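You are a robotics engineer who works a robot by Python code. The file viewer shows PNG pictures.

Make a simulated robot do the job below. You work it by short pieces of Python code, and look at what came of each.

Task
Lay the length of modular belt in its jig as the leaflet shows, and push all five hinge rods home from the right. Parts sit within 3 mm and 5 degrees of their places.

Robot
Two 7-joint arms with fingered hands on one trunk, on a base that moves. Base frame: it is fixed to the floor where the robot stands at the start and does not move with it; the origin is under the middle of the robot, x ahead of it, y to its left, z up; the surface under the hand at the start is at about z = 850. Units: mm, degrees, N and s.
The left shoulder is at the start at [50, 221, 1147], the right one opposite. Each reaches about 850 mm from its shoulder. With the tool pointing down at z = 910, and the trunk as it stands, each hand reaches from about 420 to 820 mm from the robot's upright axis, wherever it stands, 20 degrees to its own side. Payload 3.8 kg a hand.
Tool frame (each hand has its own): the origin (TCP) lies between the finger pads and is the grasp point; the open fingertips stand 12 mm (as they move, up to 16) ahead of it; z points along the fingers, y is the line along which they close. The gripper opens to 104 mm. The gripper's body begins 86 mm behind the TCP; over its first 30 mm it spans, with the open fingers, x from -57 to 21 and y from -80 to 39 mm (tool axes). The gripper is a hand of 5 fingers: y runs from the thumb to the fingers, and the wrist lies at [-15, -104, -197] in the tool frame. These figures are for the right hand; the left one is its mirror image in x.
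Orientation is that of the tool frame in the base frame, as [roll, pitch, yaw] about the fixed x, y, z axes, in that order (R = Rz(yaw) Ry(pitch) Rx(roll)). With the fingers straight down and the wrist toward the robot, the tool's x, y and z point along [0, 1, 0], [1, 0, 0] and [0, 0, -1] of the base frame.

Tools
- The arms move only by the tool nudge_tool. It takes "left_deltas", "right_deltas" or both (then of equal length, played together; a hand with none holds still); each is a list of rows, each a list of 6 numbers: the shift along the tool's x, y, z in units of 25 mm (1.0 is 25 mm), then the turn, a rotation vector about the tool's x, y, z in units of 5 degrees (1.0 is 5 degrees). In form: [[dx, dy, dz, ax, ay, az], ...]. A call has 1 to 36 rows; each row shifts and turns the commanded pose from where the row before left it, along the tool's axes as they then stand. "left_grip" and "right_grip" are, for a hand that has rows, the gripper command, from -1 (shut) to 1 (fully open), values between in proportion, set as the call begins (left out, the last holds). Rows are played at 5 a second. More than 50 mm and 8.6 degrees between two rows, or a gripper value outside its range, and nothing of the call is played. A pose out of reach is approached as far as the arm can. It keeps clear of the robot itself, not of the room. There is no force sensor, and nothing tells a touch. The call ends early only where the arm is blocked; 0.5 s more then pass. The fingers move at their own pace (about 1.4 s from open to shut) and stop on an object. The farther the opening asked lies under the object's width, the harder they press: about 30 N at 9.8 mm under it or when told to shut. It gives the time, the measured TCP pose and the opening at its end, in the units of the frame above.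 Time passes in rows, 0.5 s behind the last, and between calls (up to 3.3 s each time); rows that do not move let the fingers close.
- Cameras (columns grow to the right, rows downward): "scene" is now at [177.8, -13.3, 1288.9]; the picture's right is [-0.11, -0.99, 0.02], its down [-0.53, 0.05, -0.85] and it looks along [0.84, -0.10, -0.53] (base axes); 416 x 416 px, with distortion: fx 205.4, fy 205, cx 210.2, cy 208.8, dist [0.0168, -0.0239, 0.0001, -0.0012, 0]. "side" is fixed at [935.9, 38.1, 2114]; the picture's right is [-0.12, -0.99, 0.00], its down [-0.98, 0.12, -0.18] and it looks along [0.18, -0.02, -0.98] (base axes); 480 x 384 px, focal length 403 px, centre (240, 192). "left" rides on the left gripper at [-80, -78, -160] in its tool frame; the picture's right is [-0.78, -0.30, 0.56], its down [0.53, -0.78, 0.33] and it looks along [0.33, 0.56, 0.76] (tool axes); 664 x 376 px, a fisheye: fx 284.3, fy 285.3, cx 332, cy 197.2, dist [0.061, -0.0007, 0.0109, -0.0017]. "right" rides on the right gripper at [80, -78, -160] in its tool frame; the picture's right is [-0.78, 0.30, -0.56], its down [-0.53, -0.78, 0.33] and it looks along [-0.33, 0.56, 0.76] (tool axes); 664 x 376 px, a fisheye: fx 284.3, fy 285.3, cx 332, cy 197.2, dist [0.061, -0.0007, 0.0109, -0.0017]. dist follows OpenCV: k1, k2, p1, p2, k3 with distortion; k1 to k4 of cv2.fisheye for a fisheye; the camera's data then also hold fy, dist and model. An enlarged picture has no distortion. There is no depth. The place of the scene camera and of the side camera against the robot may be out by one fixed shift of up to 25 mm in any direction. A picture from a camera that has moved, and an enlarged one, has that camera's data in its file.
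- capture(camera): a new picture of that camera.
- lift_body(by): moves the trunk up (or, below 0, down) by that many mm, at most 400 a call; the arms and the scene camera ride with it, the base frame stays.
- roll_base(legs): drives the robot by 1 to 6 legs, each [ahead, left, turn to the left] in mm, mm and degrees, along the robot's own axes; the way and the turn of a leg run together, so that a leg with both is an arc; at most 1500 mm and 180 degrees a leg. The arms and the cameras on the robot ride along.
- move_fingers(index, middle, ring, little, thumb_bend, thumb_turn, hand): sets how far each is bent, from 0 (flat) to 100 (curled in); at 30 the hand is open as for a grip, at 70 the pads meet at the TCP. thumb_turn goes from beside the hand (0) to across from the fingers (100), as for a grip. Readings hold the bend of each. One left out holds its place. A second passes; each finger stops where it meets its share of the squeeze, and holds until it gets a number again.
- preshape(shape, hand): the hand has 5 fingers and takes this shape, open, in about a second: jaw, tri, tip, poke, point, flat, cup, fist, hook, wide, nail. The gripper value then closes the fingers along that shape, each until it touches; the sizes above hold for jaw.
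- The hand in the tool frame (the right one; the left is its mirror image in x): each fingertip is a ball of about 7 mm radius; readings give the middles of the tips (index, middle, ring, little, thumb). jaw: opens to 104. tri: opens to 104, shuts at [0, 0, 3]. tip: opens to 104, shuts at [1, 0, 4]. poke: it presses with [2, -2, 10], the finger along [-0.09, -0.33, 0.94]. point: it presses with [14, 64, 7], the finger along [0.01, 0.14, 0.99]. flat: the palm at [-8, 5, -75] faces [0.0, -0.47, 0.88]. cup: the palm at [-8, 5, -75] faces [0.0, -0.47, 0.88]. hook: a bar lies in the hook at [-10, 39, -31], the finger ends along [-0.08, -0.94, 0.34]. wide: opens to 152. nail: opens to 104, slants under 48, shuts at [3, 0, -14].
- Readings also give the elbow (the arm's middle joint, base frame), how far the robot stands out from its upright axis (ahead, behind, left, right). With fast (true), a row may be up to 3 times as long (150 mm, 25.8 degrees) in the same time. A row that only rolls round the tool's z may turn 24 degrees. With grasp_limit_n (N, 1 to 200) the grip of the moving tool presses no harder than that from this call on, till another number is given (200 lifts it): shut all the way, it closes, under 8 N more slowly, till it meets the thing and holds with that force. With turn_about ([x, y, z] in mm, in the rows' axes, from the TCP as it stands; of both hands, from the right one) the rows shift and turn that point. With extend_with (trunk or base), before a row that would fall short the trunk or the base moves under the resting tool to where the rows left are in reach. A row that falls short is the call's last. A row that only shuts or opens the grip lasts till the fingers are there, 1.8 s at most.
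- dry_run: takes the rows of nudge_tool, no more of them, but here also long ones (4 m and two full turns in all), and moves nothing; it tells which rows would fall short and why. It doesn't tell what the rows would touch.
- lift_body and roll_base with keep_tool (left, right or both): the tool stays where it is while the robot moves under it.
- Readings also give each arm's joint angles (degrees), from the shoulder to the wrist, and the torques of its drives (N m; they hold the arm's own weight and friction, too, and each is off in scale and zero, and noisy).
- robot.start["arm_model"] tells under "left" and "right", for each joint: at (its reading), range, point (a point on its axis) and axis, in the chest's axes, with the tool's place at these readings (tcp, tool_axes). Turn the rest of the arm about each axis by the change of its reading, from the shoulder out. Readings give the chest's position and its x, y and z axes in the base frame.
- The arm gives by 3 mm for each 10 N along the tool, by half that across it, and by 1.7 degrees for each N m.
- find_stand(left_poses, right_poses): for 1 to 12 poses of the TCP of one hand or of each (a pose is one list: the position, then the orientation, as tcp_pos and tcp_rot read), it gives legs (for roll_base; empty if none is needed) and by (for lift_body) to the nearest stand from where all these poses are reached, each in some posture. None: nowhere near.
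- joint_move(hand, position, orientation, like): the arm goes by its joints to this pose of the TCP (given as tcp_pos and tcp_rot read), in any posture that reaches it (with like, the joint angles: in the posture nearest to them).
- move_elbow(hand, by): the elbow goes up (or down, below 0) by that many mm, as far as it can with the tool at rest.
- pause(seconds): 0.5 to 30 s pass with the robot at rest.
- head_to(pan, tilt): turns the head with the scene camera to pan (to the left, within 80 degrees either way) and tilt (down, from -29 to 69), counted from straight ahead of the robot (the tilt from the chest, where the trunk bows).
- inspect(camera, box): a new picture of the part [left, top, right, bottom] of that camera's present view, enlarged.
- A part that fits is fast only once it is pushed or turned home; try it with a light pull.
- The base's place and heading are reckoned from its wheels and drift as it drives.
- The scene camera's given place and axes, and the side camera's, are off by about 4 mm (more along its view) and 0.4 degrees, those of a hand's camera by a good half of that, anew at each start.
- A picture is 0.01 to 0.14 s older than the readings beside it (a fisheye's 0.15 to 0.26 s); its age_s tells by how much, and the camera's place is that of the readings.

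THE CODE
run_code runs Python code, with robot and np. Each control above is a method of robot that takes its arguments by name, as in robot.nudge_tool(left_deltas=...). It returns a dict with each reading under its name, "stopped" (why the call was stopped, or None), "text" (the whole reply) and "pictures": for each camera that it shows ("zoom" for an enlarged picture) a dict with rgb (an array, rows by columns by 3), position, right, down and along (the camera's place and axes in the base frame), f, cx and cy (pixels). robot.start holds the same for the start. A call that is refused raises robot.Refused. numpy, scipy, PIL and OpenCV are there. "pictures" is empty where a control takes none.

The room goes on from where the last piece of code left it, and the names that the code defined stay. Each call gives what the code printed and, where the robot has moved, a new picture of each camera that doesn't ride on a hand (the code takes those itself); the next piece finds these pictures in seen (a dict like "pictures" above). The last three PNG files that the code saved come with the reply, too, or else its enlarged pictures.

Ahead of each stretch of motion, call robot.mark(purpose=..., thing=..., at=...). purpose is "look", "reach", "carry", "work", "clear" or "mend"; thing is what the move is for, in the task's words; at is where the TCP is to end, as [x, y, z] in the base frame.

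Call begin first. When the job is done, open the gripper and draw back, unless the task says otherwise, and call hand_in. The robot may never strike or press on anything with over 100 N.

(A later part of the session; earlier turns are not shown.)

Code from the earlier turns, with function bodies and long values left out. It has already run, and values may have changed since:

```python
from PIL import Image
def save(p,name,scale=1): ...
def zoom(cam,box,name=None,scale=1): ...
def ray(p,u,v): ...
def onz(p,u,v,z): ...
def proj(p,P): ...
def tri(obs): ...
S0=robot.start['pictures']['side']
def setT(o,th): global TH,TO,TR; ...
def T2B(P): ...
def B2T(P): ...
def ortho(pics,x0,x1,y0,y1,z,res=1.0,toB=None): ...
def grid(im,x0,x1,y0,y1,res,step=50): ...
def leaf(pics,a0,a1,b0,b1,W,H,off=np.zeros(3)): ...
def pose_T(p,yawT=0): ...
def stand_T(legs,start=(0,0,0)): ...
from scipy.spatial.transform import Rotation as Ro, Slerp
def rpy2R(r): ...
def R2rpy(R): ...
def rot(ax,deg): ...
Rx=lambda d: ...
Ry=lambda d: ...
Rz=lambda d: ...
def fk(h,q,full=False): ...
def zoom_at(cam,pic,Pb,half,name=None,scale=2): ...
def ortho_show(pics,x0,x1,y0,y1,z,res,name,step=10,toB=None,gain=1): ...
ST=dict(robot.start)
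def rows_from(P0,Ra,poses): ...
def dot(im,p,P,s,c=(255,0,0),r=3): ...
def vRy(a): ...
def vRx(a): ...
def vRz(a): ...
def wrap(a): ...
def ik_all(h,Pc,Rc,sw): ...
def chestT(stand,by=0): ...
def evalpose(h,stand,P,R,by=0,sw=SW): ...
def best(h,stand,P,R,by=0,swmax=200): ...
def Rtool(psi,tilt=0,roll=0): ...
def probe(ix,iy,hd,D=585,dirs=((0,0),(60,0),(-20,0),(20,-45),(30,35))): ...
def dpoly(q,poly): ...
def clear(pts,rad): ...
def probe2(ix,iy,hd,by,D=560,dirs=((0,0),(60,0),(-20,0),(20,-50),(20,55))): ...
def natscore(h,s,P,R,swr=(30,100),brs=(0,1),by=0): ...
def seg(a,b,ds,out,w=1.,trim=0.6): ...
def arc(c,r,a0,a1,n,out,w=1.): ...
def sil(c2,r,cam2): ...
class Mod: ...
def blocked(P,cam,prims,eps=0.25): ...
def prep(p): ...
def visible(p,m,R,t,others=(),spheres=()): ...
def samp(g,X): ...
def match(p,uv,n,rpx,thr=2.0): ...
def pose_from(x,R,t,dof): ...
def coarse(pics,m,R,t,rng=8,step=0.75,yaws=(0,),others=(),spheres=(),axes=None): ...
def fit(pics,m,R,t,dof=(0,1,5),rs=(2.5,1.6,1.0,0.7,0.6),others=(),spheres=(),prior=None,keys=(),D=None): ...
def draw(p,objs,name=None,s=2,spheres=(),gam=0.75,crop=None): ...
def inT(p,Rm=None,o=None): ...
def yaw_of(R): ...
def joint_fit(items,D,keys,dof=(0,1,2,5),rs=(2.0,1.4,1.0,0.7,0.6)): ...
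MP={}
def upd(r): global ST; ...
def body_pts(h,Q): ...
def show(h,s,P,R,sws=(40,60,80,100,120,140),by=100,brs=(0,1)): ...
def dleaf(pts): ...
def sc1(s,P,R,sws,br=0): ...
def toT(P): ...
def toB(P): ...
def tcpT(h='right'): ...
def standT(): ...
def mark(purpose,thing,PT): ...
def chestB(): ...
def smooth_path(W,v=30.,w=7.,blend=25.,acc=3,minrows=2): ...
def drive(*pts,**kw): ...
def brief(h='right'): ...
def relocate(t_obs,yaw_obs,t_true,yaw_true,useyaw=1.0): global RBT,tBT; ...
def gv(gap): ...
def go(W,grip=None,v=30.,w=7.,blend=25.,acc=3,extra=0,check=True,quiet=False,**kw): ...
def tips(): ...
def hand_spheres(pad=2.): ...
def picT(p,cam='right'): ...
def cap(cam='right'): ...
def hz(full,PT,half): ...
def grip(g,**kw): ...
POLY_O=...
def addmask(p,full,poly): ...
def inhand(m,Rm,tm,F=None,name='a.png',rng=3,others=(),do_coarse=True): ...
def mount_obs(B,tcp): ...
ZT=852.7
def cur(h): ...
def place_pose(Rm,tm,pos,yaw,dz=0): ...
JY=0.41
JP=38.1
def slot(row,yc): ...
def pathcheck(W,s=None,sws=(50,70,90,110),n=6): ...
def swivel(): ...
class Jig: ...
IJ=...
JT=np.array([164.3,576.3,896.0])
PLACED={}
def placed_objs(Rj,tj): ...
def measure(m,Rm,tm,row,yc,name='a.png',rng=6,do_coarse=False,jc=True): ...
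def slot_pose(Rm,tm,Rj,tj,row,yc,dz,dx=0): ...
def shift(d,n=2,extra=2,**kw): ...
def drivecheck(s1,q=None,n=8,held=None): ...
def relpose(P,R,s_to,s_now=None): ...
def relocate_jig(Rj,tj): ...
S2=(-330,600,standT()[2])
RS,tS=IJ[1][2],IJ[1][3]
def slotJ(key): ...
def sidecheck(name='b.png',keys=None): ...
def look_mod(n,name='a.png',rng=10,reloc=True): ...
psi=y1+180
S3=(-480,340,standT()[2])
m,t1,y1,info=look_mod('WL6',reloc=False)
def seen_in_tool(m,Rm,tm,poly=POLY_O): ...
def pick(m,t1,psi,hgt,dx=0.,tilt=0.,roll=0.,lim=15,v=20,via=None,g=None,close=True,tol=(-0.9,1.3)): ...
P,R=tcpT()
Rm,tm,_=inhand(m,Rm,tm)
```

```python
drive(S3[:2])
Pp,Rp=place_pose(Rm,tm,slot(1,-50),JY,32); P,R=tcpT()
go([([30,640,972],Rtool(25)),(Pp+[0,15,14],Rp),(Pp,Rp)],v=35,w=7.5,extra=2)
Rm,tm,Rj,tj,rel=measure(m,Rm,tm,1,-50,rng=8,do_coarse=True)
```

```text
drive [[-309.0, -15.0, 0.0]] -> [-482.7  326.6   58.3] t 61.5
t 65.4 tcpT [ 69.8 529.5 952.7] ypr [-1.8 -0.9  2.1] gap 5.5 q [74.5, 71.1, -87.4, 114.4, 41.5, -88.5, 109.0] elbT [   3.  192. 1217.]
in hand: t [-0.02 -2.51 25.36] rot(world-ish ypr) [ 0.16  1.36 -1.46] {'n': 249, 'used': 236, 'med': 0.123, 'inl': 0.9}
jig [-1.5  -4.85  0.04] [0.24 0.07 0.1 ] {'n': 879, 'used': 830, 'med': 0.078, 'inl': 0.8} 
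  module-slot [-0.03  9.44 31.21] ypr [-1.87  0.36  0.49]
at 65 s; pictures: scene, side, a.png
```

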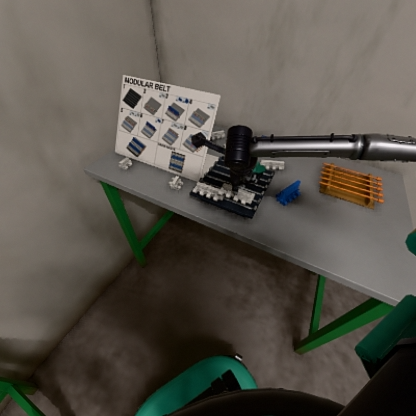

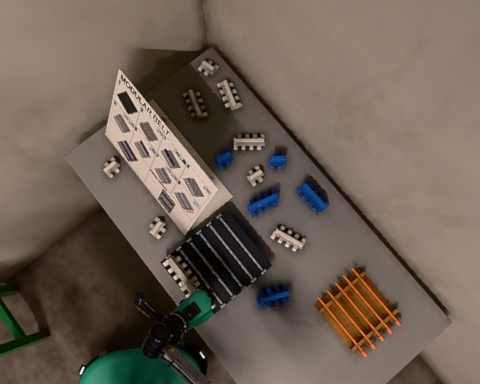

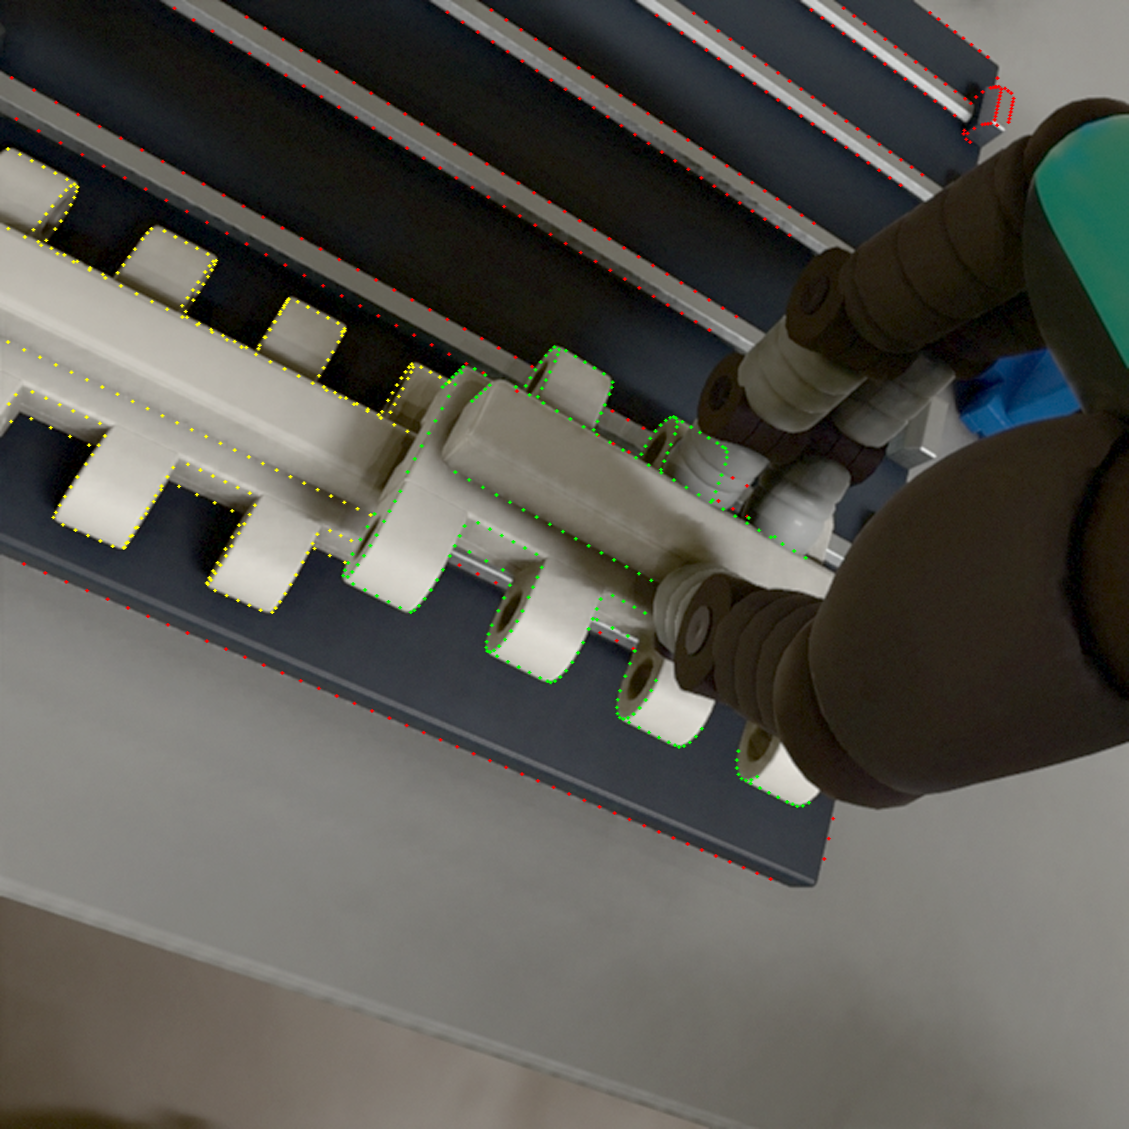

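```python
def lower(m,Rm,tm,Rj,tj,rel,row,yc,dz,yb=0.,xb=0.,name=None,v=9):
    relocate_jig(Rj,tj); dR=Rz(0.5*(JY-yaw_of(Rj))); Rj2=dR@Rj; tj2=np.array([JT[0],JT[1],tj[2]])
    W=[slot_pose(Rm,tm,Rj2,tj2,row,yc+yb,dz,xb)]
    if np.hypot(rel[0]-xb,rel[1]-yb)>2: W=[slot_pose(Rm,tm,Rj2,tj2,row,yc+yb,max(dz+3,rel[2]-5),xb)]+W
    go(W,v=v,blend=4,acc=1.6,extra=2)
    return measure(m,Rm,tm,row,yc,name=name,rng=4)
Rm,tm,Rj,tj,rel=lower(m,Rm,tm,Rj,tj,rel,1,-50,15.5,yb=-0.4)
if abs(rel[1]+0.4)<1.2 and abs(rel[0])<1.2:
    Rm,tm,Rj,tj,rel=lower(m,Rm,tm,Rj,tj,rel,1,-50,0.2,yb=-0.4,name='a.png',v=5)
```

```text
t 66.7 tcpT [ 73.1 522.8 938.2] ypr [ 0.2 -1.4  1.4] gap 5.5 q [72.6, 72.4, -88.4, 115.1, 39.2, -86.0, 108.5] elbT [   7.  186. 1211.]
in hand: t [-0.26 -2.61 25.58] rot(world-ish ypr) [ 0.83  2.3  -1.1 ] {'n': 246, 'used': 235, 'med': 0.103, 'inl': 0.89}
jig [ 1.08 -1.78  1.58] [ 0.5  -0.12  0.19] {'n': 889, 'used': 840, 'med': 0.114, 'inl': 0.84} 
  module-slot [ 0.55 -0.52 15.31] ypr [0.54 1.02 0.04]
t 68.3 tcpT [ 69.9 524.8 922.5] ypr [-0.3 -2.5  1.4] gap 6.1 q [70.9, 71.3, -89.4, 114.7, 36.4, -85.8, 111.1] elbT [   2.  194. 1207.]
in hand: t [ 0.04 -1.86 25.45] rot(world-ish ypr) [ 0.09  1.   -1.85] {'n': 238, 'used': 231, 'med': 0.105, 'inl': 0.95}
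jig [ 0.3   0.44 -1.08] [ 0.41 -0.03  0.1 ] {'n': 988, 'used': 933, 'med': 0.082, 'inl': 0.81} 
  module-slot [-0.56 -0.6   2.23] ypr [-0.58 -1.51 -0.51]
at 68 s; pictures: scene, side, a.png
```

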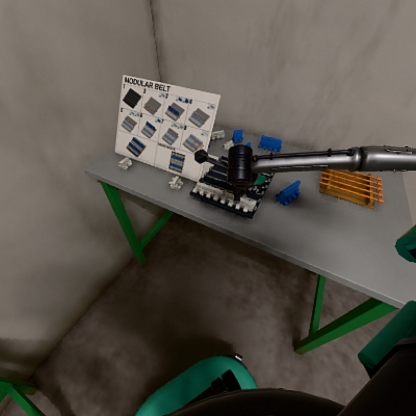

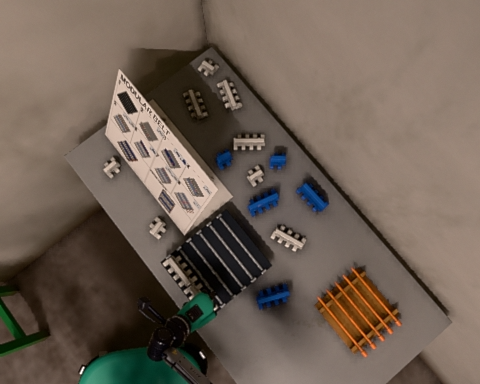

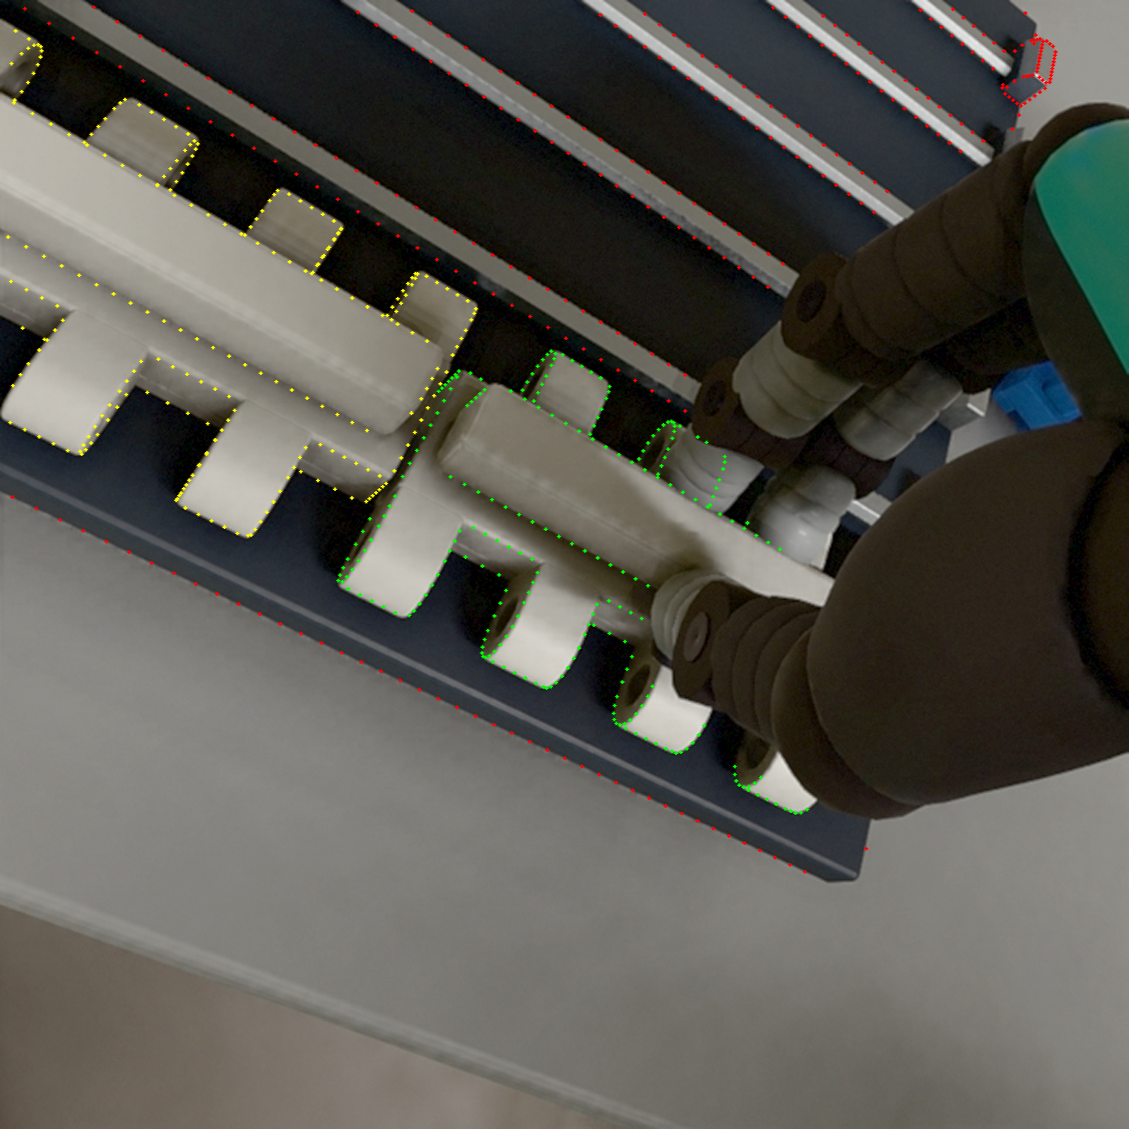

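```python
rng_=np.random.default_rng(0); F=cap()
for k in range(4):
    inhand(m,Ro.from_rotvec(np.radians(rng_.normal(0,1,3))).as_matrix()@Rm,tm+rng_.normal(0,.5,3),F,name=None,do_coarse=False)
Rm,tm,Rj,tj,rel=lower(m,Rm,tm,Rj,tj,rel,1,-50,0.0,yb=-0.4,name='a.png',v=5)
```

```text
in hand: t [ 0.05 -1.84 25.44] rot(world-ish ypr) [ 0.12  1.04 -1.83] {'n': 241, 'used': 234, 'med': 0.099, 'inl': 0.94}
in hand: t [ 0.04 -1.83 25.44] rot(world-ish ypr) [ 0.1   1.   -1.87] {'n': 241, 'used': 235, 'med': 0.105, 'inl': 0.94}
in hand: t [ 0.02 -1.91 25.31] rot(world-ish ypr) [ 0.09  1.03 -1.91] {'n': 239, 'used': 232, 'med': 0.108, 'inl': 0.95}
in hand: t [ 0.04 -1.86 25.44] rot(world-ish ypr) [ 0.11  1.07 -1.84] {'n': 240, 'used': 231, 'med': 0.103, 'inl': 0.93}
t 69.1 tcpT [ 70.  523.9 922.2] ypr [ 0.4 -1.2  2. ] gap 6.8 q [70.8, 72.1, -89.0, 114.4, 37.5, -83.8, 109.9] elbT [   2.  188. 1210.]
in hand: t [-0.43 -2.04 25.1 ] rot(world-ish ypr) [-0.13  1.12 -1.8 ] {'n': 239, 'used': 232, 'med': 0.104, 'inl': 0.94}
jig [-0.96 -0.71  0.48] [0.45 0.06 0.  ] {'n': 960, 'used': 901, 'med': 0.065, 'inl': 0.81} 
  module-slot [ 0.02 -0.55  0.51] ypr [-0.1  -0.18  0.19]
at 69 s; pictures: scene, side, a.png
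```

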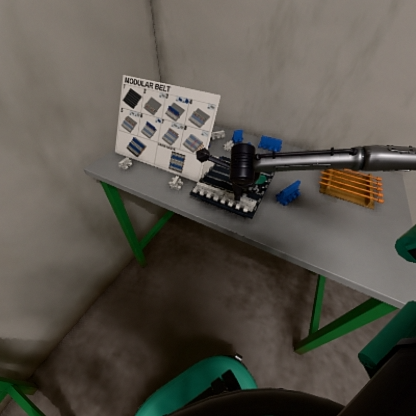

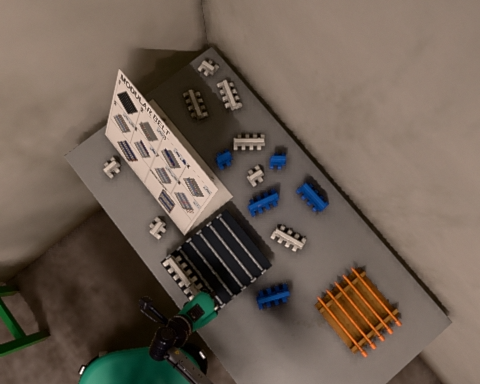

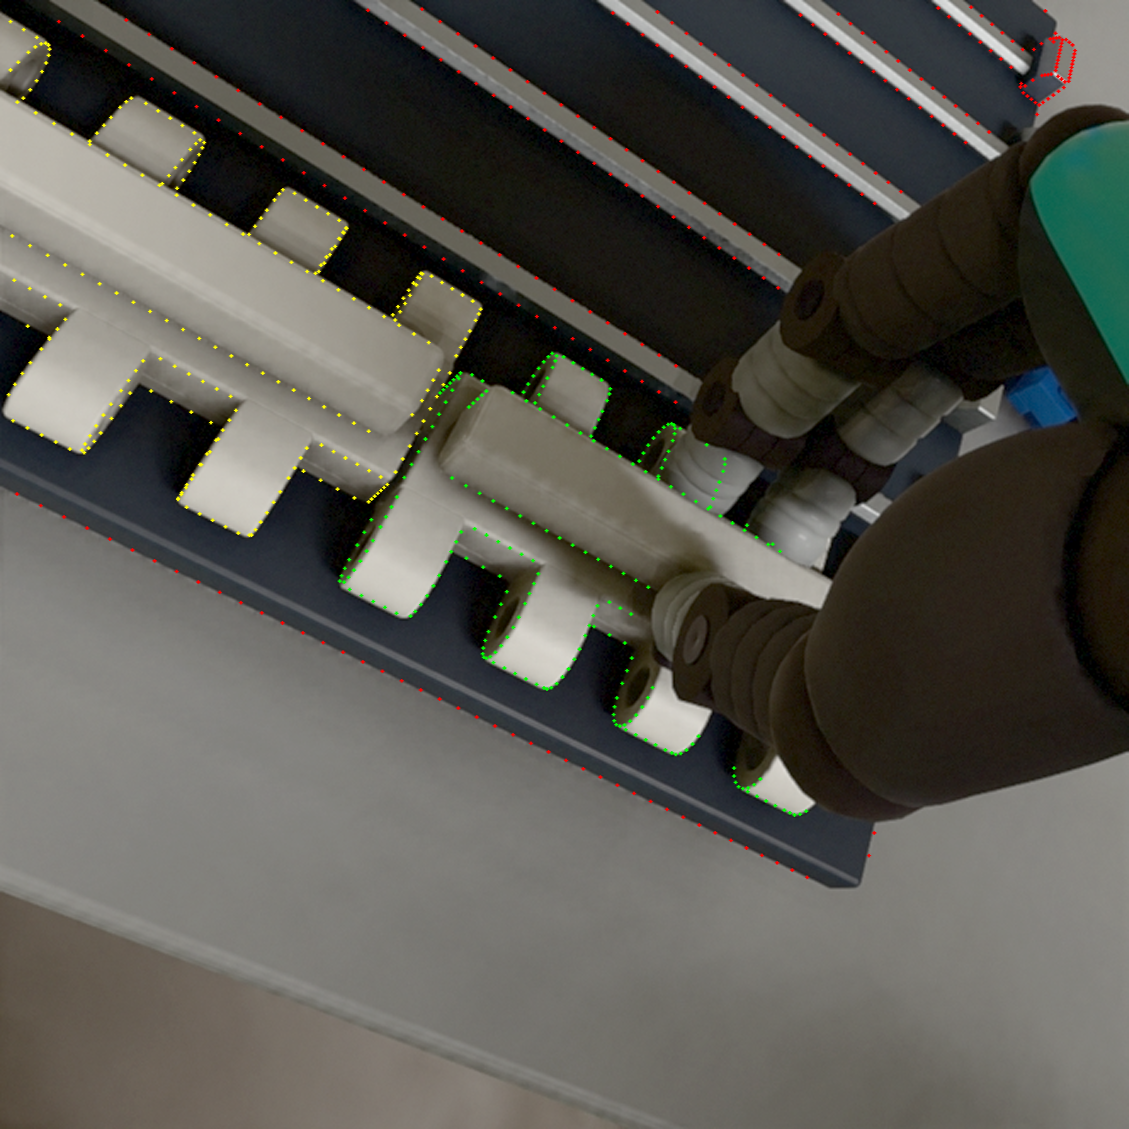

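```python
PLACED['r1R']=(m,np.eye(3),np.array([(1-3.5)*JP,-50.5,0.6])); del MP['WL6']
def score(s,poses,sws=(80,95)):
    o=[]
    for P,R in poses:
        e=evalpose('right',s,P,R,100,np.array(sws,float))
        if e is None: return -99
        k=e['br']==0; o.append(min((e['jm'][k]*2.5).min(),e['dl'][k].min(),e['dw'][k].min()+10,(e['Q'][k,3].min()-25)*1.5,e['ds'][k].min()))
    return min(o)
def stands(poses,thr=35,hd=58,sws=(80,95)):
    out=[]
    for x in range(-205,-530,-35):
        for y in range(180,861,35):
            if np.hypot(x+706,min(0,y-805))<400 or (y<330 and x>-330): continue
            sc=score((x,y,hd),poses,sws)
            if sc>=thr: out.append((x,y,round(sc)))
    return out
def pairs(A,B,n=4):
    o=sorted((round(np.hypot(a[0]-b[0],a[1]-b[1])),a,b) for a in A for b in B); return o[:n]
def hov(P,R,h=70): return [(np.array(P,float),R),(np.array(P,float)+[0,0,h],R)]
t,ps_=MP['BS1']
for ro in (18,24):
    A=stands(hov([t[0],t[1],893],Rtool(ps_,0,ro),60),30); B=stands(hov(slot(2,75)+[0,0,40],Rtool(0,0,ro),40),35); print(ro,len(A),len(B),max(A,key=lambda a:a[2]),pairs(A,B))
for n,yc in (('BL1',0),('BS2',-75)):
    t,ps_=MP[n]; A=stands(hov([t[0],t[1],893],Rtool(ps_),60)); B=stands(hov(slot(2,yc)+[0,0,40],Rtool(0),40)); print(n,len(A),len(B),pairs(A,B))
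```

```text
Traceback (most recent call last):
  File "code62", line 23, in <module>
    A=stands(hov([t[0],t[1],893],Rtool(ps_,0,ro),60),30); B=stands(hov(slot(2,75)+[0,0,40],Rtool(0,0,ro),40),35); print(ro,len(A),len(B),max(A,key=lambda a:a[2]),pairs(A,B))
                                                                                                                                         ~~~^^^^^^^^^^^^^^^^^^^^^
ValueError: max() iterable argument is empty
at 69 s; pictures: none, as the robot has not moved
```

```python
for ro in (18,26):
  for s in ((-205,650,58),(-205,740,58),(-260,740,58)):
    for z in (893,955):
        print(ro,s,z); show('right',s,[t[0],t[1],z],Rtool(ps_,0,ro),sws=(80,95),brs=(0,))
e=evalpose('right',(-205,740,58),[t[0],t[1],955],Rtool(ps_,0,26),100,np.array([90.])); cp_,cr_=chestT((-205,740,58),100); pts,rad,E,W=body_pts('right',e['Q'][:1]); pts=pts[0]@cr_.T+cp_
print(np.c_[pts,rad,dleaf(pts)-rad].round(0))
```

```text
18 (-205, 650, 58) 893
   sw 80.0 br 0 [  8.  70. -16.  85. 104. -52. -28.] jm 59 leaf 35 wall 149 self 270 [ 247.  444. 1147.]
   sw 95.0 br 0 [ 28.  79. -46.  85. 119. -43. -33.] jm 45 leaf 35 wall 149 self 282 [ 264.  449. 1193.]
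18 (-205, 650, 58) 955
   sw 80.0 br 0 [  5.  75.  -7.  90. 105. -56. -22.] jm 54 leaf 27 wall 149 self 280 [ 252.  434. 1173.]
   sw 95.0 br 0 [ 33.  85. -45.  90. 119. -47. -27.] jm 45 leaf 27 wall 149 self 288 [ 264.  437. 1224.]
18 (-205, 740, 58) 893
   sw 80.0 br 0 [-28.  67.  21.  91. 106. -56. -36.] jm 38 leaf 35 wall 149 self 272 [ 211.  475. 1148.]
   sw 95.0 br 0 [-42.  77.  25.  91. 121. -47. -41.] jm 24 leaf 35 wall 149 self 286 [ 230.  477. 1196.]
18 (-205, 740, 58) 955
   sw 80.0 br 0 [-39.  70.  37.  96. 108. -60. -31.] jm 27 leaf 27 wall 149 self 279 [ 214.  464. 1174.]
   sw 95.0 br 0 [-70.  78.  57.  96. 122. -51. -36.] jm -4 leaf 27 wall 149 self 290 [ 227.  466. 1227.]
18 (-260, 740, 58) 893
   sw 80.0 br 0 [ -7.  70.   3.  74. 112. -61. -44.] jm 52 leaf 34 wall 149 self 274 [ 181.  510. 1151.]
   sw 95.0 br 0 [ -4.  79. -11.  74. 127. -53. -49.] jm 37 leaf 35 wall 149 self 285 [ 195.  512. 1191.]
18 (-260, 740, 58) 955
   sw 80.0 br 0 [-17.  74.  17.  80. 113. -64. -38.] jm 49 leaf 27 wall 149 self 283 [ 183.  498. 1177.]
   sw 95.0 br 0 [-36.  84.  25.  80. 127. -56. -44.] jm 30 leaf 27 wall 149 self 291 [ 194.  498. 1222.]
26 (-205, 650, 58) 893
   sw 80.0 br 0 [ 15.  68. -22.  77. 114. -57. -33.] jm 50 leaf 56 wall 125 self 266 [ 251.  458. 1144.]
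   sw 95.0 br 0 [ 35.  76. -52.  77. 129. -49. -39.] jm 35 leaf 56 wall 125 self 277 [ 266.  462. 1185.]
26 (-205, 650, 58) 955
   sw 80.0 br 0 [ 13.  74. -15.  83. 114. -60. -26.] jm 50 leaf 51 wall 125 self 277 [ 255.  445. 1170.]
   sw 95.0 br 0 [ 42.  82. -55.  83. 129. -52. -32.] jm 35 leaf 51 wall 125 self 285 [ 267.  448. 1216.]
26 (-205, 740, 58) 893
   sw 80.0 br 0 [-20.  67.  13.  83. 114. -62. -39.] jm 46 leaf 56 wall 125 self 271 [ 220.  489. 1144.]
   sw 95.0 br 0 [-26.  78.   9.  83. 129. -54. -45.] jm 35 leaf 56 wall 125 self 285 [ 238.  491. 1188.]
26 (-205, 740, 58) 955
   sw 80.0 br 0 [-30.  71.  29.  89. 116. -65. -33.] jm 36 leaf 51 wall 125 self 280 [ 222.  477. 1170.]
   sw 95.0 br 0 [-56.  80.  43.  89. 130. -57. -39.] jm 10 leaf 51 wall 125 self 290 [ 235.  478. 1219.]
26 (-260, 740, 58) 893
   sw 80.0 br 0 [  6.  69.  -9.  64. 119. -68. -47.] jm 45 leaf 49 wall 125 self 271 [ 190.  531. 1147.]
   sw 95.0 br 0 [ 16.  77. -31.  64. 134. -62. -52.] jm 30 leaf 55 wall 125 self 281 [ 203.  532. 1182.]
26 (-260, 740, 58) 955
   sw 80.0 br 0 [ -2.  74.   3.  71. 120. -70. -41.] jm 44 leaf 51 wall 125 self 281 [ 192.  515. 1173.]
   sw 95.0 br 0 [  2.  84. -13.  71. 134. -64. -46.] jm 30 leaf 51 wall 125 self 289 [ 202.  516. 1213.]
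[[  61.  588. 1240.   55.  227.]
 [ 104.  549. 1231.   55.  210.]
 [ 148.  511. 1222.   55.  206.]
 [ 180.  482. 1215.   55.  211.]
 [ 231.  476. 1202.   72.  179.]
 [ 283.  492. 1187.   40.  185.]
 [ 305.  517. 1180.   40.  159.]
 [ 326.  545. 1175.   40.  134.]
 [ 342.  572. 1173.   40.  113.]
 [ 357.  599. 1172.   40.   96.]
 [ 373.  626. 1171.   39.   86.]
 [ 388.  653. 1170.   39.   82.]
 [ 404.  680. 1169.   39.   85.]
 [ 421.  705. 1166.   39.   97.]
 [ 438.  730. 1163.   39.  111.]
 [ 462.  698. 1126.   38.  130.]
 [ 450.  714. 1145.   38.  119.]
 [ 455.  718. 1104.   42.  119.]
 [ 449.  738. 1083.   42.  115.]
 [ 444.  754. 1065.   42.  115.]
 [ 368.  741. 1140.   26.   51.]
 [ 399.  738. 1119.   14.   90.]
 [ 438.  789. 1038.   42.  120.]
 [ 420.  824. 1022.   28.  127.]
 [ 451.  817. 1007.   26.  160.]
 [ 406.  778. 1013.   22.  125.]]
at 69 s; pictures: none, as the robot has not moved
```

```python
def release(thing,gap=22):
    mark('clear',thing,tcpT()[0]+[0,0,50]); grip(gv(gap))
relocate_jig(Rj,tj); P,R=tcpT(); S4=(-240,650,standT()[2]); t,ps_=MP['BS1']; Rg=Rtool(ps_,0,22)
Ph,Rh=relpose([410,700,975],Rg,S4); W=[(P+[0,0,45],R),([100,470,990],Rtool(25,0,6)),(Ph,Rh)]
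pathcheck([(P,R)]+W,sws=(75,88,100),n=2)
release('long white module'); mark('reach','short blue module',[t[0],t[1],893])
go(W,grip=gv(30),v=35,w=7.5); print('swivel',swivel())
sidecheck()
if drivecheck(S4)>25:
    drive(S4[:2]); brief()
    pathcheck([tcpT(),([t[0]+6,t[1]-4,955],Rg)],sws=(75,88,100),n=3)
```

```text
[ 71. 525. 945.] sw75 jm 21 lf 198 | sw88 jm 27 lf 198 | sw100 jm 27 lf 198 wall 518 [ 60.  73. -73. 117.  37. -88. 106.]
[ 71. 525. 967.] sw75 jm 19 lf 205 | sw88 jm 25 lf 205 | sw100 jm 25 lf 205 wall 518 [ 64.  74. -75. 119.  40. -90. 105.]
[ 85. 497. 979.] sw75 jm 21 lf 223 | sw88 jm 21 lf 223 | sw100 jm -6 lf 223 wall 495 [ 18.  84. -27. 123.  41. -77.  90.]
[100. 470. 990.] sw75 jm 20 lf 242 | sw88 jm 8 lf 242 | sw100 jm -63 lf 242 wall 472 [-58.  80.  51. 124.  48. -63.  71.]
[134. 427. 982.] sw75 jm 24 lf 265 | sw88 jm -1 lf 265 | sw100 jm -38 lf 265 wall 416 [-67.  73.  62. 108.  90. -46.  10.]
[168. 383. 975.] sw75 jm 42 lf 293 | sw88 jm 28 lf 293 | sw100 jm -16 lf 293 wall 354 [-38.  79.  34.  77. 125. -67. -44.]
gap 27.7 [[7.7, 21.0, 3.7], [-9.8, 18.0, 3.6]] [-0.4, -22.1, 3.7] [60.0, 62.0, 96.0, 97.0, 59.0, 100.0] t 70.6
t 74.1 tcpT [167.3 380.8 972.3] ypr [78.1 -0.  22.3] gap 27.6 q [79.9, 94.5, -95.2, 75.8, 140.2, -61.3, -50.2] elbT [ -29.   84. 1246.]
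swivel 104.0
r1L dx -0.01 dy 0.40 yaw 0.23 0.71
r1R dx 0.27 dy -0.70 yaw 0.07 0.82
drive clearance (leaflet, wall): [(263, 350), (222, 320), (183, 290), (149, 260), (122, 230), (96, 199), (78, 169), (80, 139), (91, 109)]
drive [[396.0, -39.0, 0.0]] -> [-237.8  652.7   57.7] t 77.8
t 77.8 tcpT [412.  696.  972.8] ypr [77.5 -0.1 22.3] gap 27.6 q [79.9, 94.5, -95.2, 75.9, 140.1, -61.2, -50.1] elbT [ 211.  403. 1245.]
[405. 736. 967.] sw75 jm 45 lf 74 | sw88 jm 40 lf 74 | sw100 jm 25 lf 74 wall 118 [-15.  81.  10.  78. 124. -63. -40.]
[399. 777. 961.] sw75 jm 48 lf 54 | sw88 jm 41 lf 54 | sw100 jm 29 lf 54 wall 124 [ 13.  80. -19.  77. 123. -60. -37.]
[392. 817. 955.] sw75 jm 51 lf 45 | sw88 jm 43 lf 45 | sw100 jm 30 lf 45 wall 131 [ 37.  78. -44.  76. 121. -57. -34.]
at 78 s; pictures: scene, side, b.png
```

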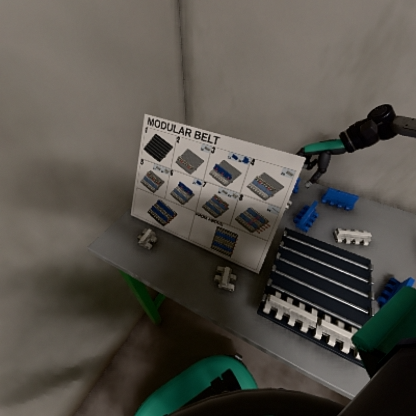

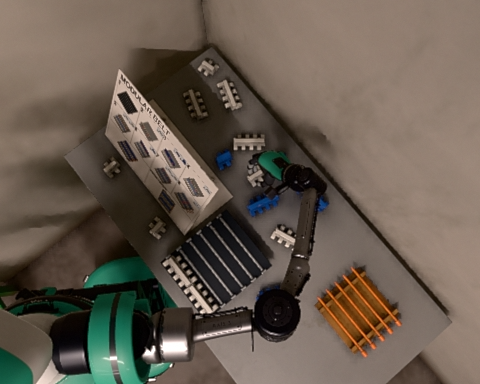

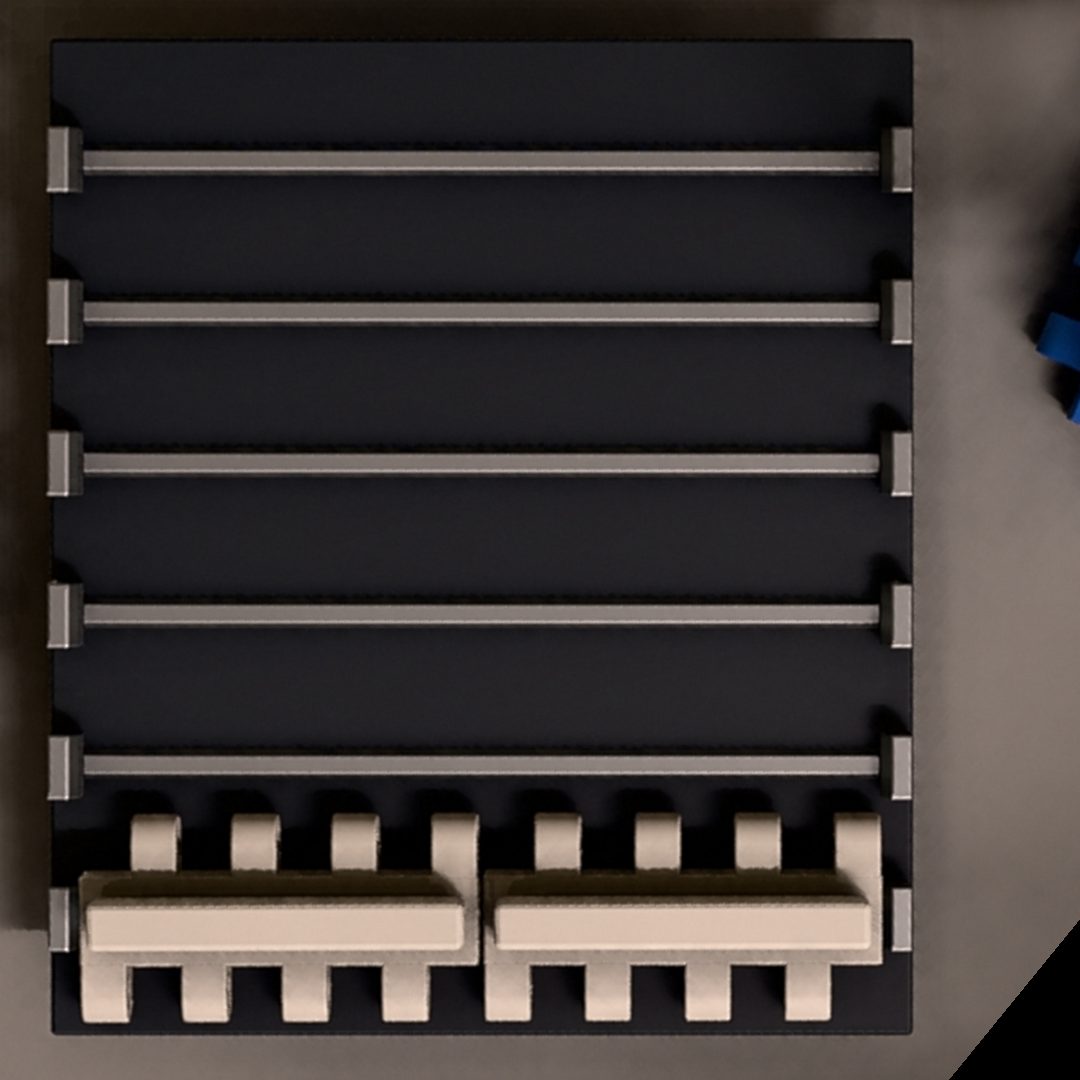

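```python
upd(robot.pause(seconds=0.5)); save(cap(),'b.png',2)
m,t1,y1,info=look_mod('BS1'); print(t1,y1); brief()
```

```text
BS1 offset [ 0.77  0.54 -0.98] yaw -0.26 {'n': 182, 'used': 182, 'med': 0.091, 'inl': 0.95}
[386.0387919400833, 820.942597494589, np.float64(851.7155419402518)] 77.82963539477294
t 78.3 tcpT [411.3 695.2 972.9] ypr [77.6 -0.1 22.3] gap 27.6 q [79.9, 94.5, -95.2, 75.9, 140.1, -61.2, -50.1] elbT [ 212.  404. 1245.]
at 78 s; pictures: scene, side, b.png, a.png
```

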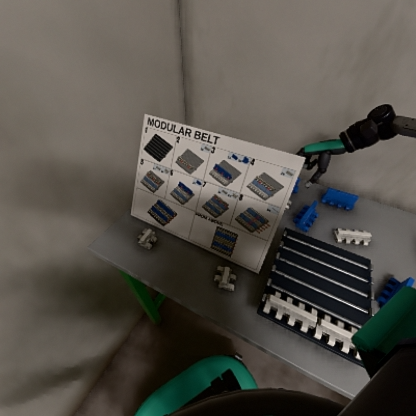

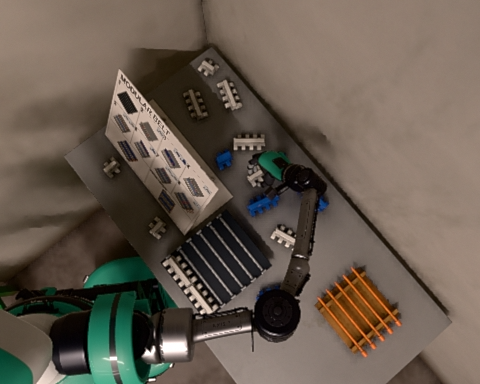

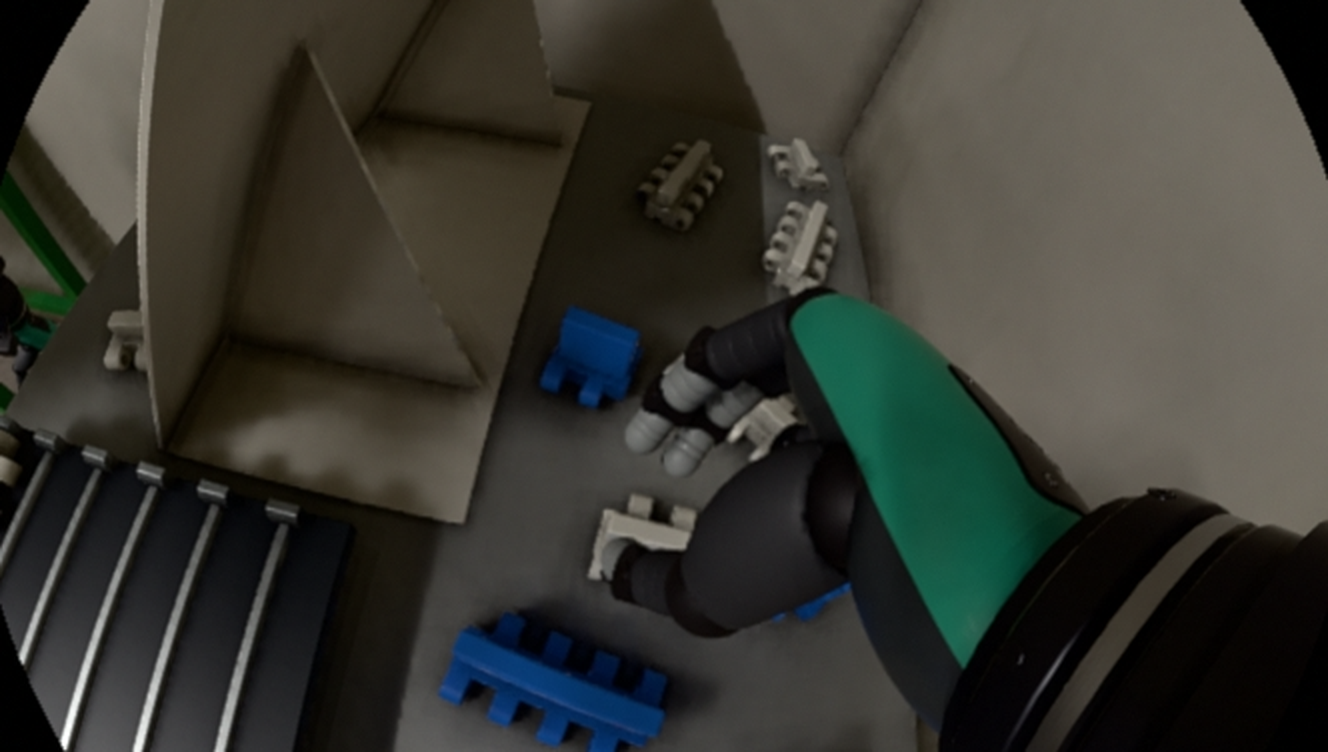

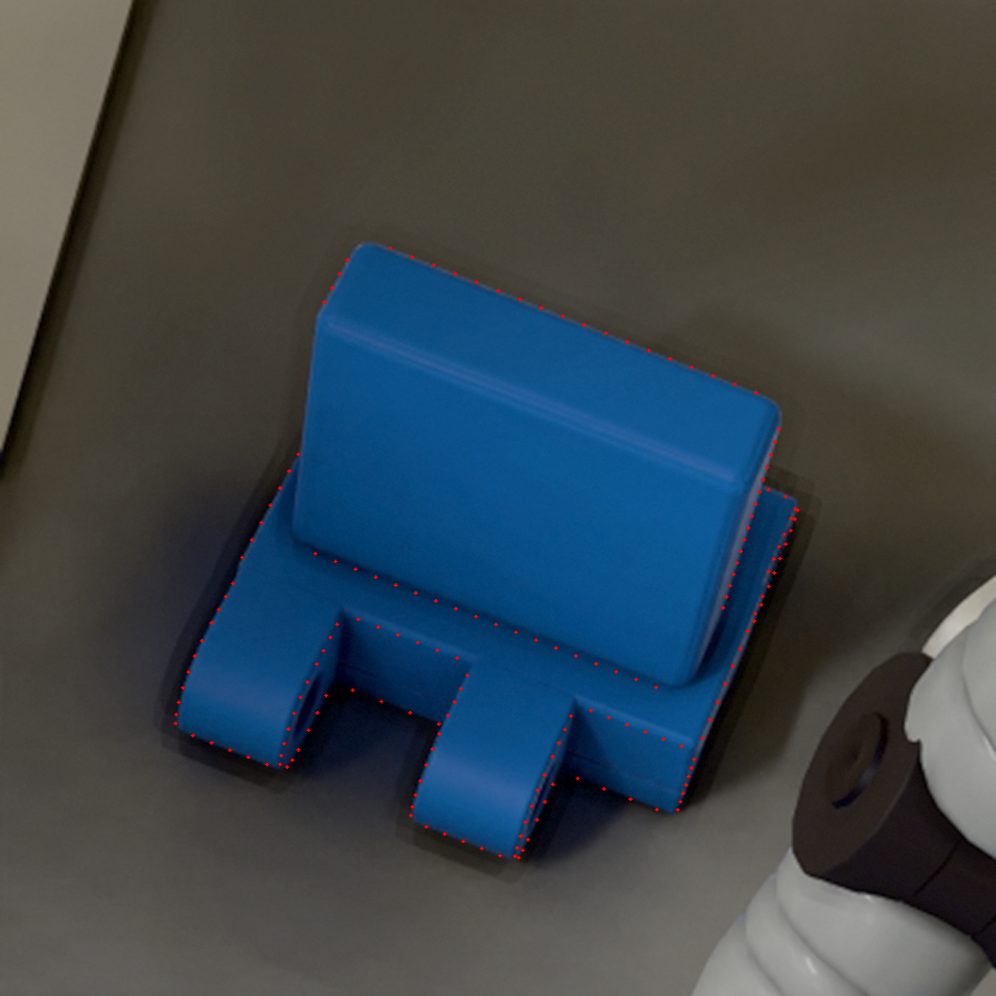

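```python
Rg=Rtool(y1,0,22)
Rm,tm=pick(m,t1,y1,41,dx=-1.5,roll=22,via=(np.array([392,808,962.]),Rg),v=28,tol=(-3,3))
mark('carry','short blue module',slot(2,75)+[0,0,40]); P,R=tcpT()
S5=(-470,400,standT()[2]); show('right',S5,slot(2,75)+[0,0,72],Rtool(0,0,22),sws=(80,95,105),brs=(0,)); show('right',(-440,400,58),slot(2,75)+[0,0,72],Rtool(0,0,22),sws=(80,95,105),brs=(0,))
go([(P+[3,0,70],R),([410,740,1000],R)],v=30,extra=1)
Rm,tm,_=inhand(m,Rm,tm); drivecheck(S5)
```

```text
t 80.6 tcpT [387.9 820.9 893.6] ypr [77.6 -0.1 22.2] gap 27.6 q [70.4, 75.5, -93.2, 69.4, 141.0, -47.1, -46.9] elbT [ 245.  485. 1209.]
grasp error (across, along, up) [-0.1  0.2  0.1] {'n': 99, 'used': 99, 'med': 0.097, 'inl': 0.98}
gap 7.3 [[9.1, 12.1, 3.4], [-8.9, 10.7, 3.7]] [-0.2, -11.1, 3.2] [66.0, 67.0, 96.0, 97.0, 68.0, 100.0] t 81.9
   sw 80.0 br 0 [ 39.  70. -48. 114.  31. -74. 110.] jm 30 leaf 108 wall 480 self 233 [   4.  235. 1169.]
   sw 95.0 br 0 [ 82.  75. -96. 114.  37. -67. 120.] jm 30 leaf 108 wall 480 self 236 [  18.  245. 1230.]
   sw 105.0 br 0 [ 110.   71. -128.  114.   40.  -62.  127.] jm 19 leaf 108 wall 480 self 238 [  21.  259. 1270.]
   sw 80.0 br 0 [ 39.  70. -50. 119.  29. -78. 113.] jm 25 leaf 108 wall 480 self 210 [  34.  236. 1169.]
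   sw 95.0 br 0 [ 83.  74. -98. 119.  35. -71. 124.] jm 25 leaf 108 wall 480 self 213 [  49.  249. 1231.]
   sw 105.0 br 0 [ 111.   71. -129.  119.   38.  -66.  131.] jm 18 leaf 108 wall 480 self 215 [  51.  263. 1272.]
t 84.1 tcpT [411.9 740.6 999.6] ypr [78.  -0.1 22.1] gap 6.9 q [77.2, 90.5, -86.7, 76.2, 135.0, -62.0, -42.3] elbT [ 222.  423. 1245.]
in hand: t [-13.47  -0.76  37.35] rot(world-ish ypr) [ -0.69   0.37 -22.1 ] {'n': 115, 'used': 113, 'med': 0.086, 'inl': 0.98}
drive clearance (leaflet, wall): [(88, 108), (64, 137), (41, 166), (36, 195), (54, 224), (70, 253), (94, 282), (124, 311), (158, 340)]
at 84 s; pictures: scene, side, a.png
```

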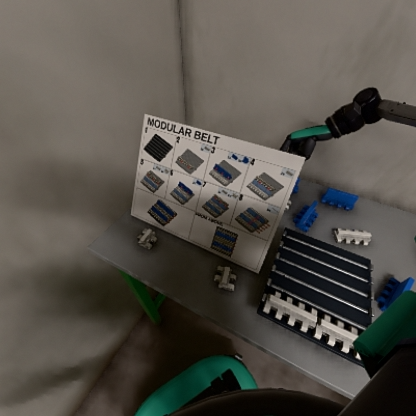

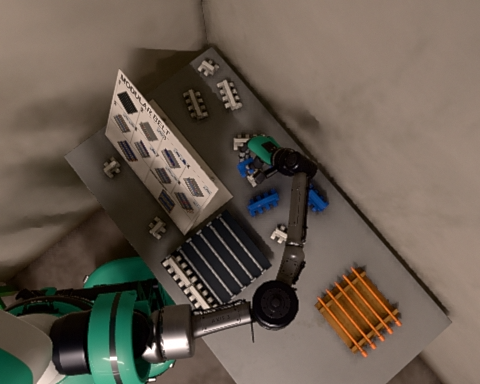

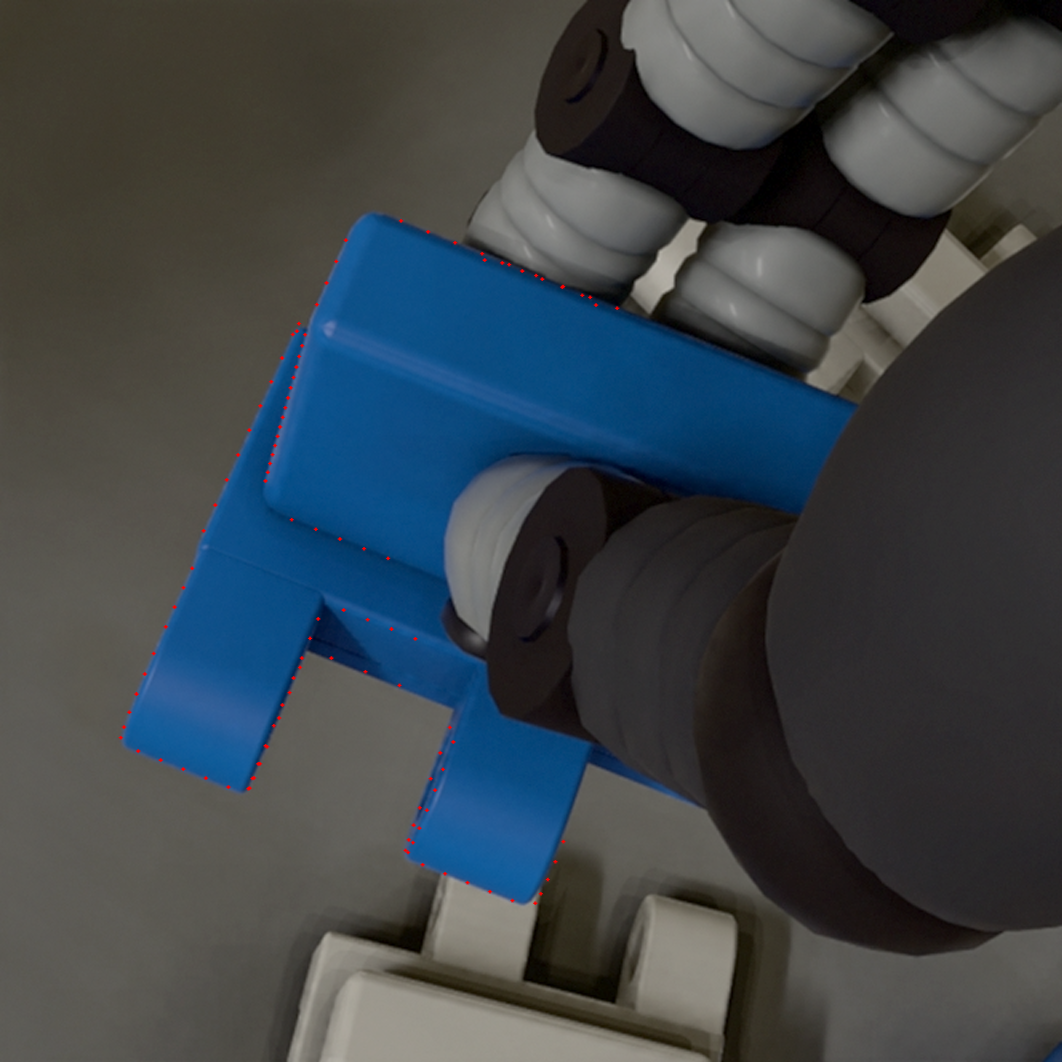

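```python
S5=(-440,390,standT()[2])
assert drivecheck(S5)>35
drive(S5[:2]); brief()
Pp,Rp=place_pose(Rm,tm,slot(2,75),JY,32); P,R=tcpT()
W=[([150,580,1000],Rtool(30,0,22)),(Pp+[3,-8,16],Rp),(Pp,Rp)]
pathcheck([(P,R)]+W,sws=(85,95,105),n=2)
go(W,v=35,w=7.5,extra=2)
Rm,tm,Rj,tj,rel=measure(m,Rm,tm,2,75,rng=8)
```

```text
drive clearance (leaflet, wall): [(88, 108), (67, 133), (48, 159), (45, 184), (62, 209), (83, 234), (105, 259), (133, 285), (166, 310)]
drive [[-328.0, 32.0, 0.0]] -> [-448.   379.5   57.7] t 87.0
t 87.0 tcpT [ 203.9  473.2 1000.1] ypr [78.3 -0.  22.1] gap 7.3 q [77.2, 90.5, -86.7, 76.2, 135.0, -62.0, -42.4] elbT [  14.  155. 1244.]
[ 177.  527. 1000.] sw85 jm 29 lf 165 | sw95 jm -16 lf 165 | sw105 jm -85 lf 165 wall 367 [-82.  84.  73.  98. 109. -40.   2.]
[ 150.  580. 1000.] sw85 jm 32 lf 136 | sw95 jm -24 lf 136 | sw105 jm -114 lf 136 wall 410 [-90.  88.  80. 112.  62. -40.  68.]
[130. 611. 992.] sw85 jm 27 lf 124 | sw95 jm 27 lf 124 | sw105 jm -6 lf 124 wall 444 [ 86.  84. -98. 117.  44. -54. 100.]
[110. 641. 984.] sw85 jm 28 lf 118 | sw95 jm 28 lf 118 | sw105 jm 19 lf 118 wall 477 [ 87.  73. -99. 116.  38. -70. 121.]
[108. 645. 976.] sw85 jm 29 lf 114 | sw95 jm 29 lf 114 | sw105 jm 21 lf 114 wall 479 [ 85.  72. -99. 115.  37. -70. 122.]
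[107. 649. 968.] sw85 jm 30 lf 109 | sw95 jm 30 lf 109 | sw105 jm 22 lf 109 wall 480 [ 83.  71. -98. 114.  36. -70. 123.]
t 90.2 tcpT [106.1 651.3 967.2] ypr [ 0.9 -0.6 22.2] gap 7.3 q [71.2, 71.8, -83.6, 115.1, 34.3, -72.4, 119.4] elbT [  39.  241. 1209.]
in hand: t [-13.16  -1.47  36.31] rot(world-ish ypr) [  1.49   1.5  -22.03] {'n': 117, 'used': 114, 'med': 0.064, 'inl': 0.92}
jig [-5.4  -2.64 -3.67] [0.53 0.41 2.02] {'n': 676, 'used': 645, 'med': 0.116, 'inl': 0.81} 
  module-slot [ 3.74  5.85 33.02] ypr [ 2.34 -0.09 -1.88]
at 90 s; pictures: scene, side, a.png
```

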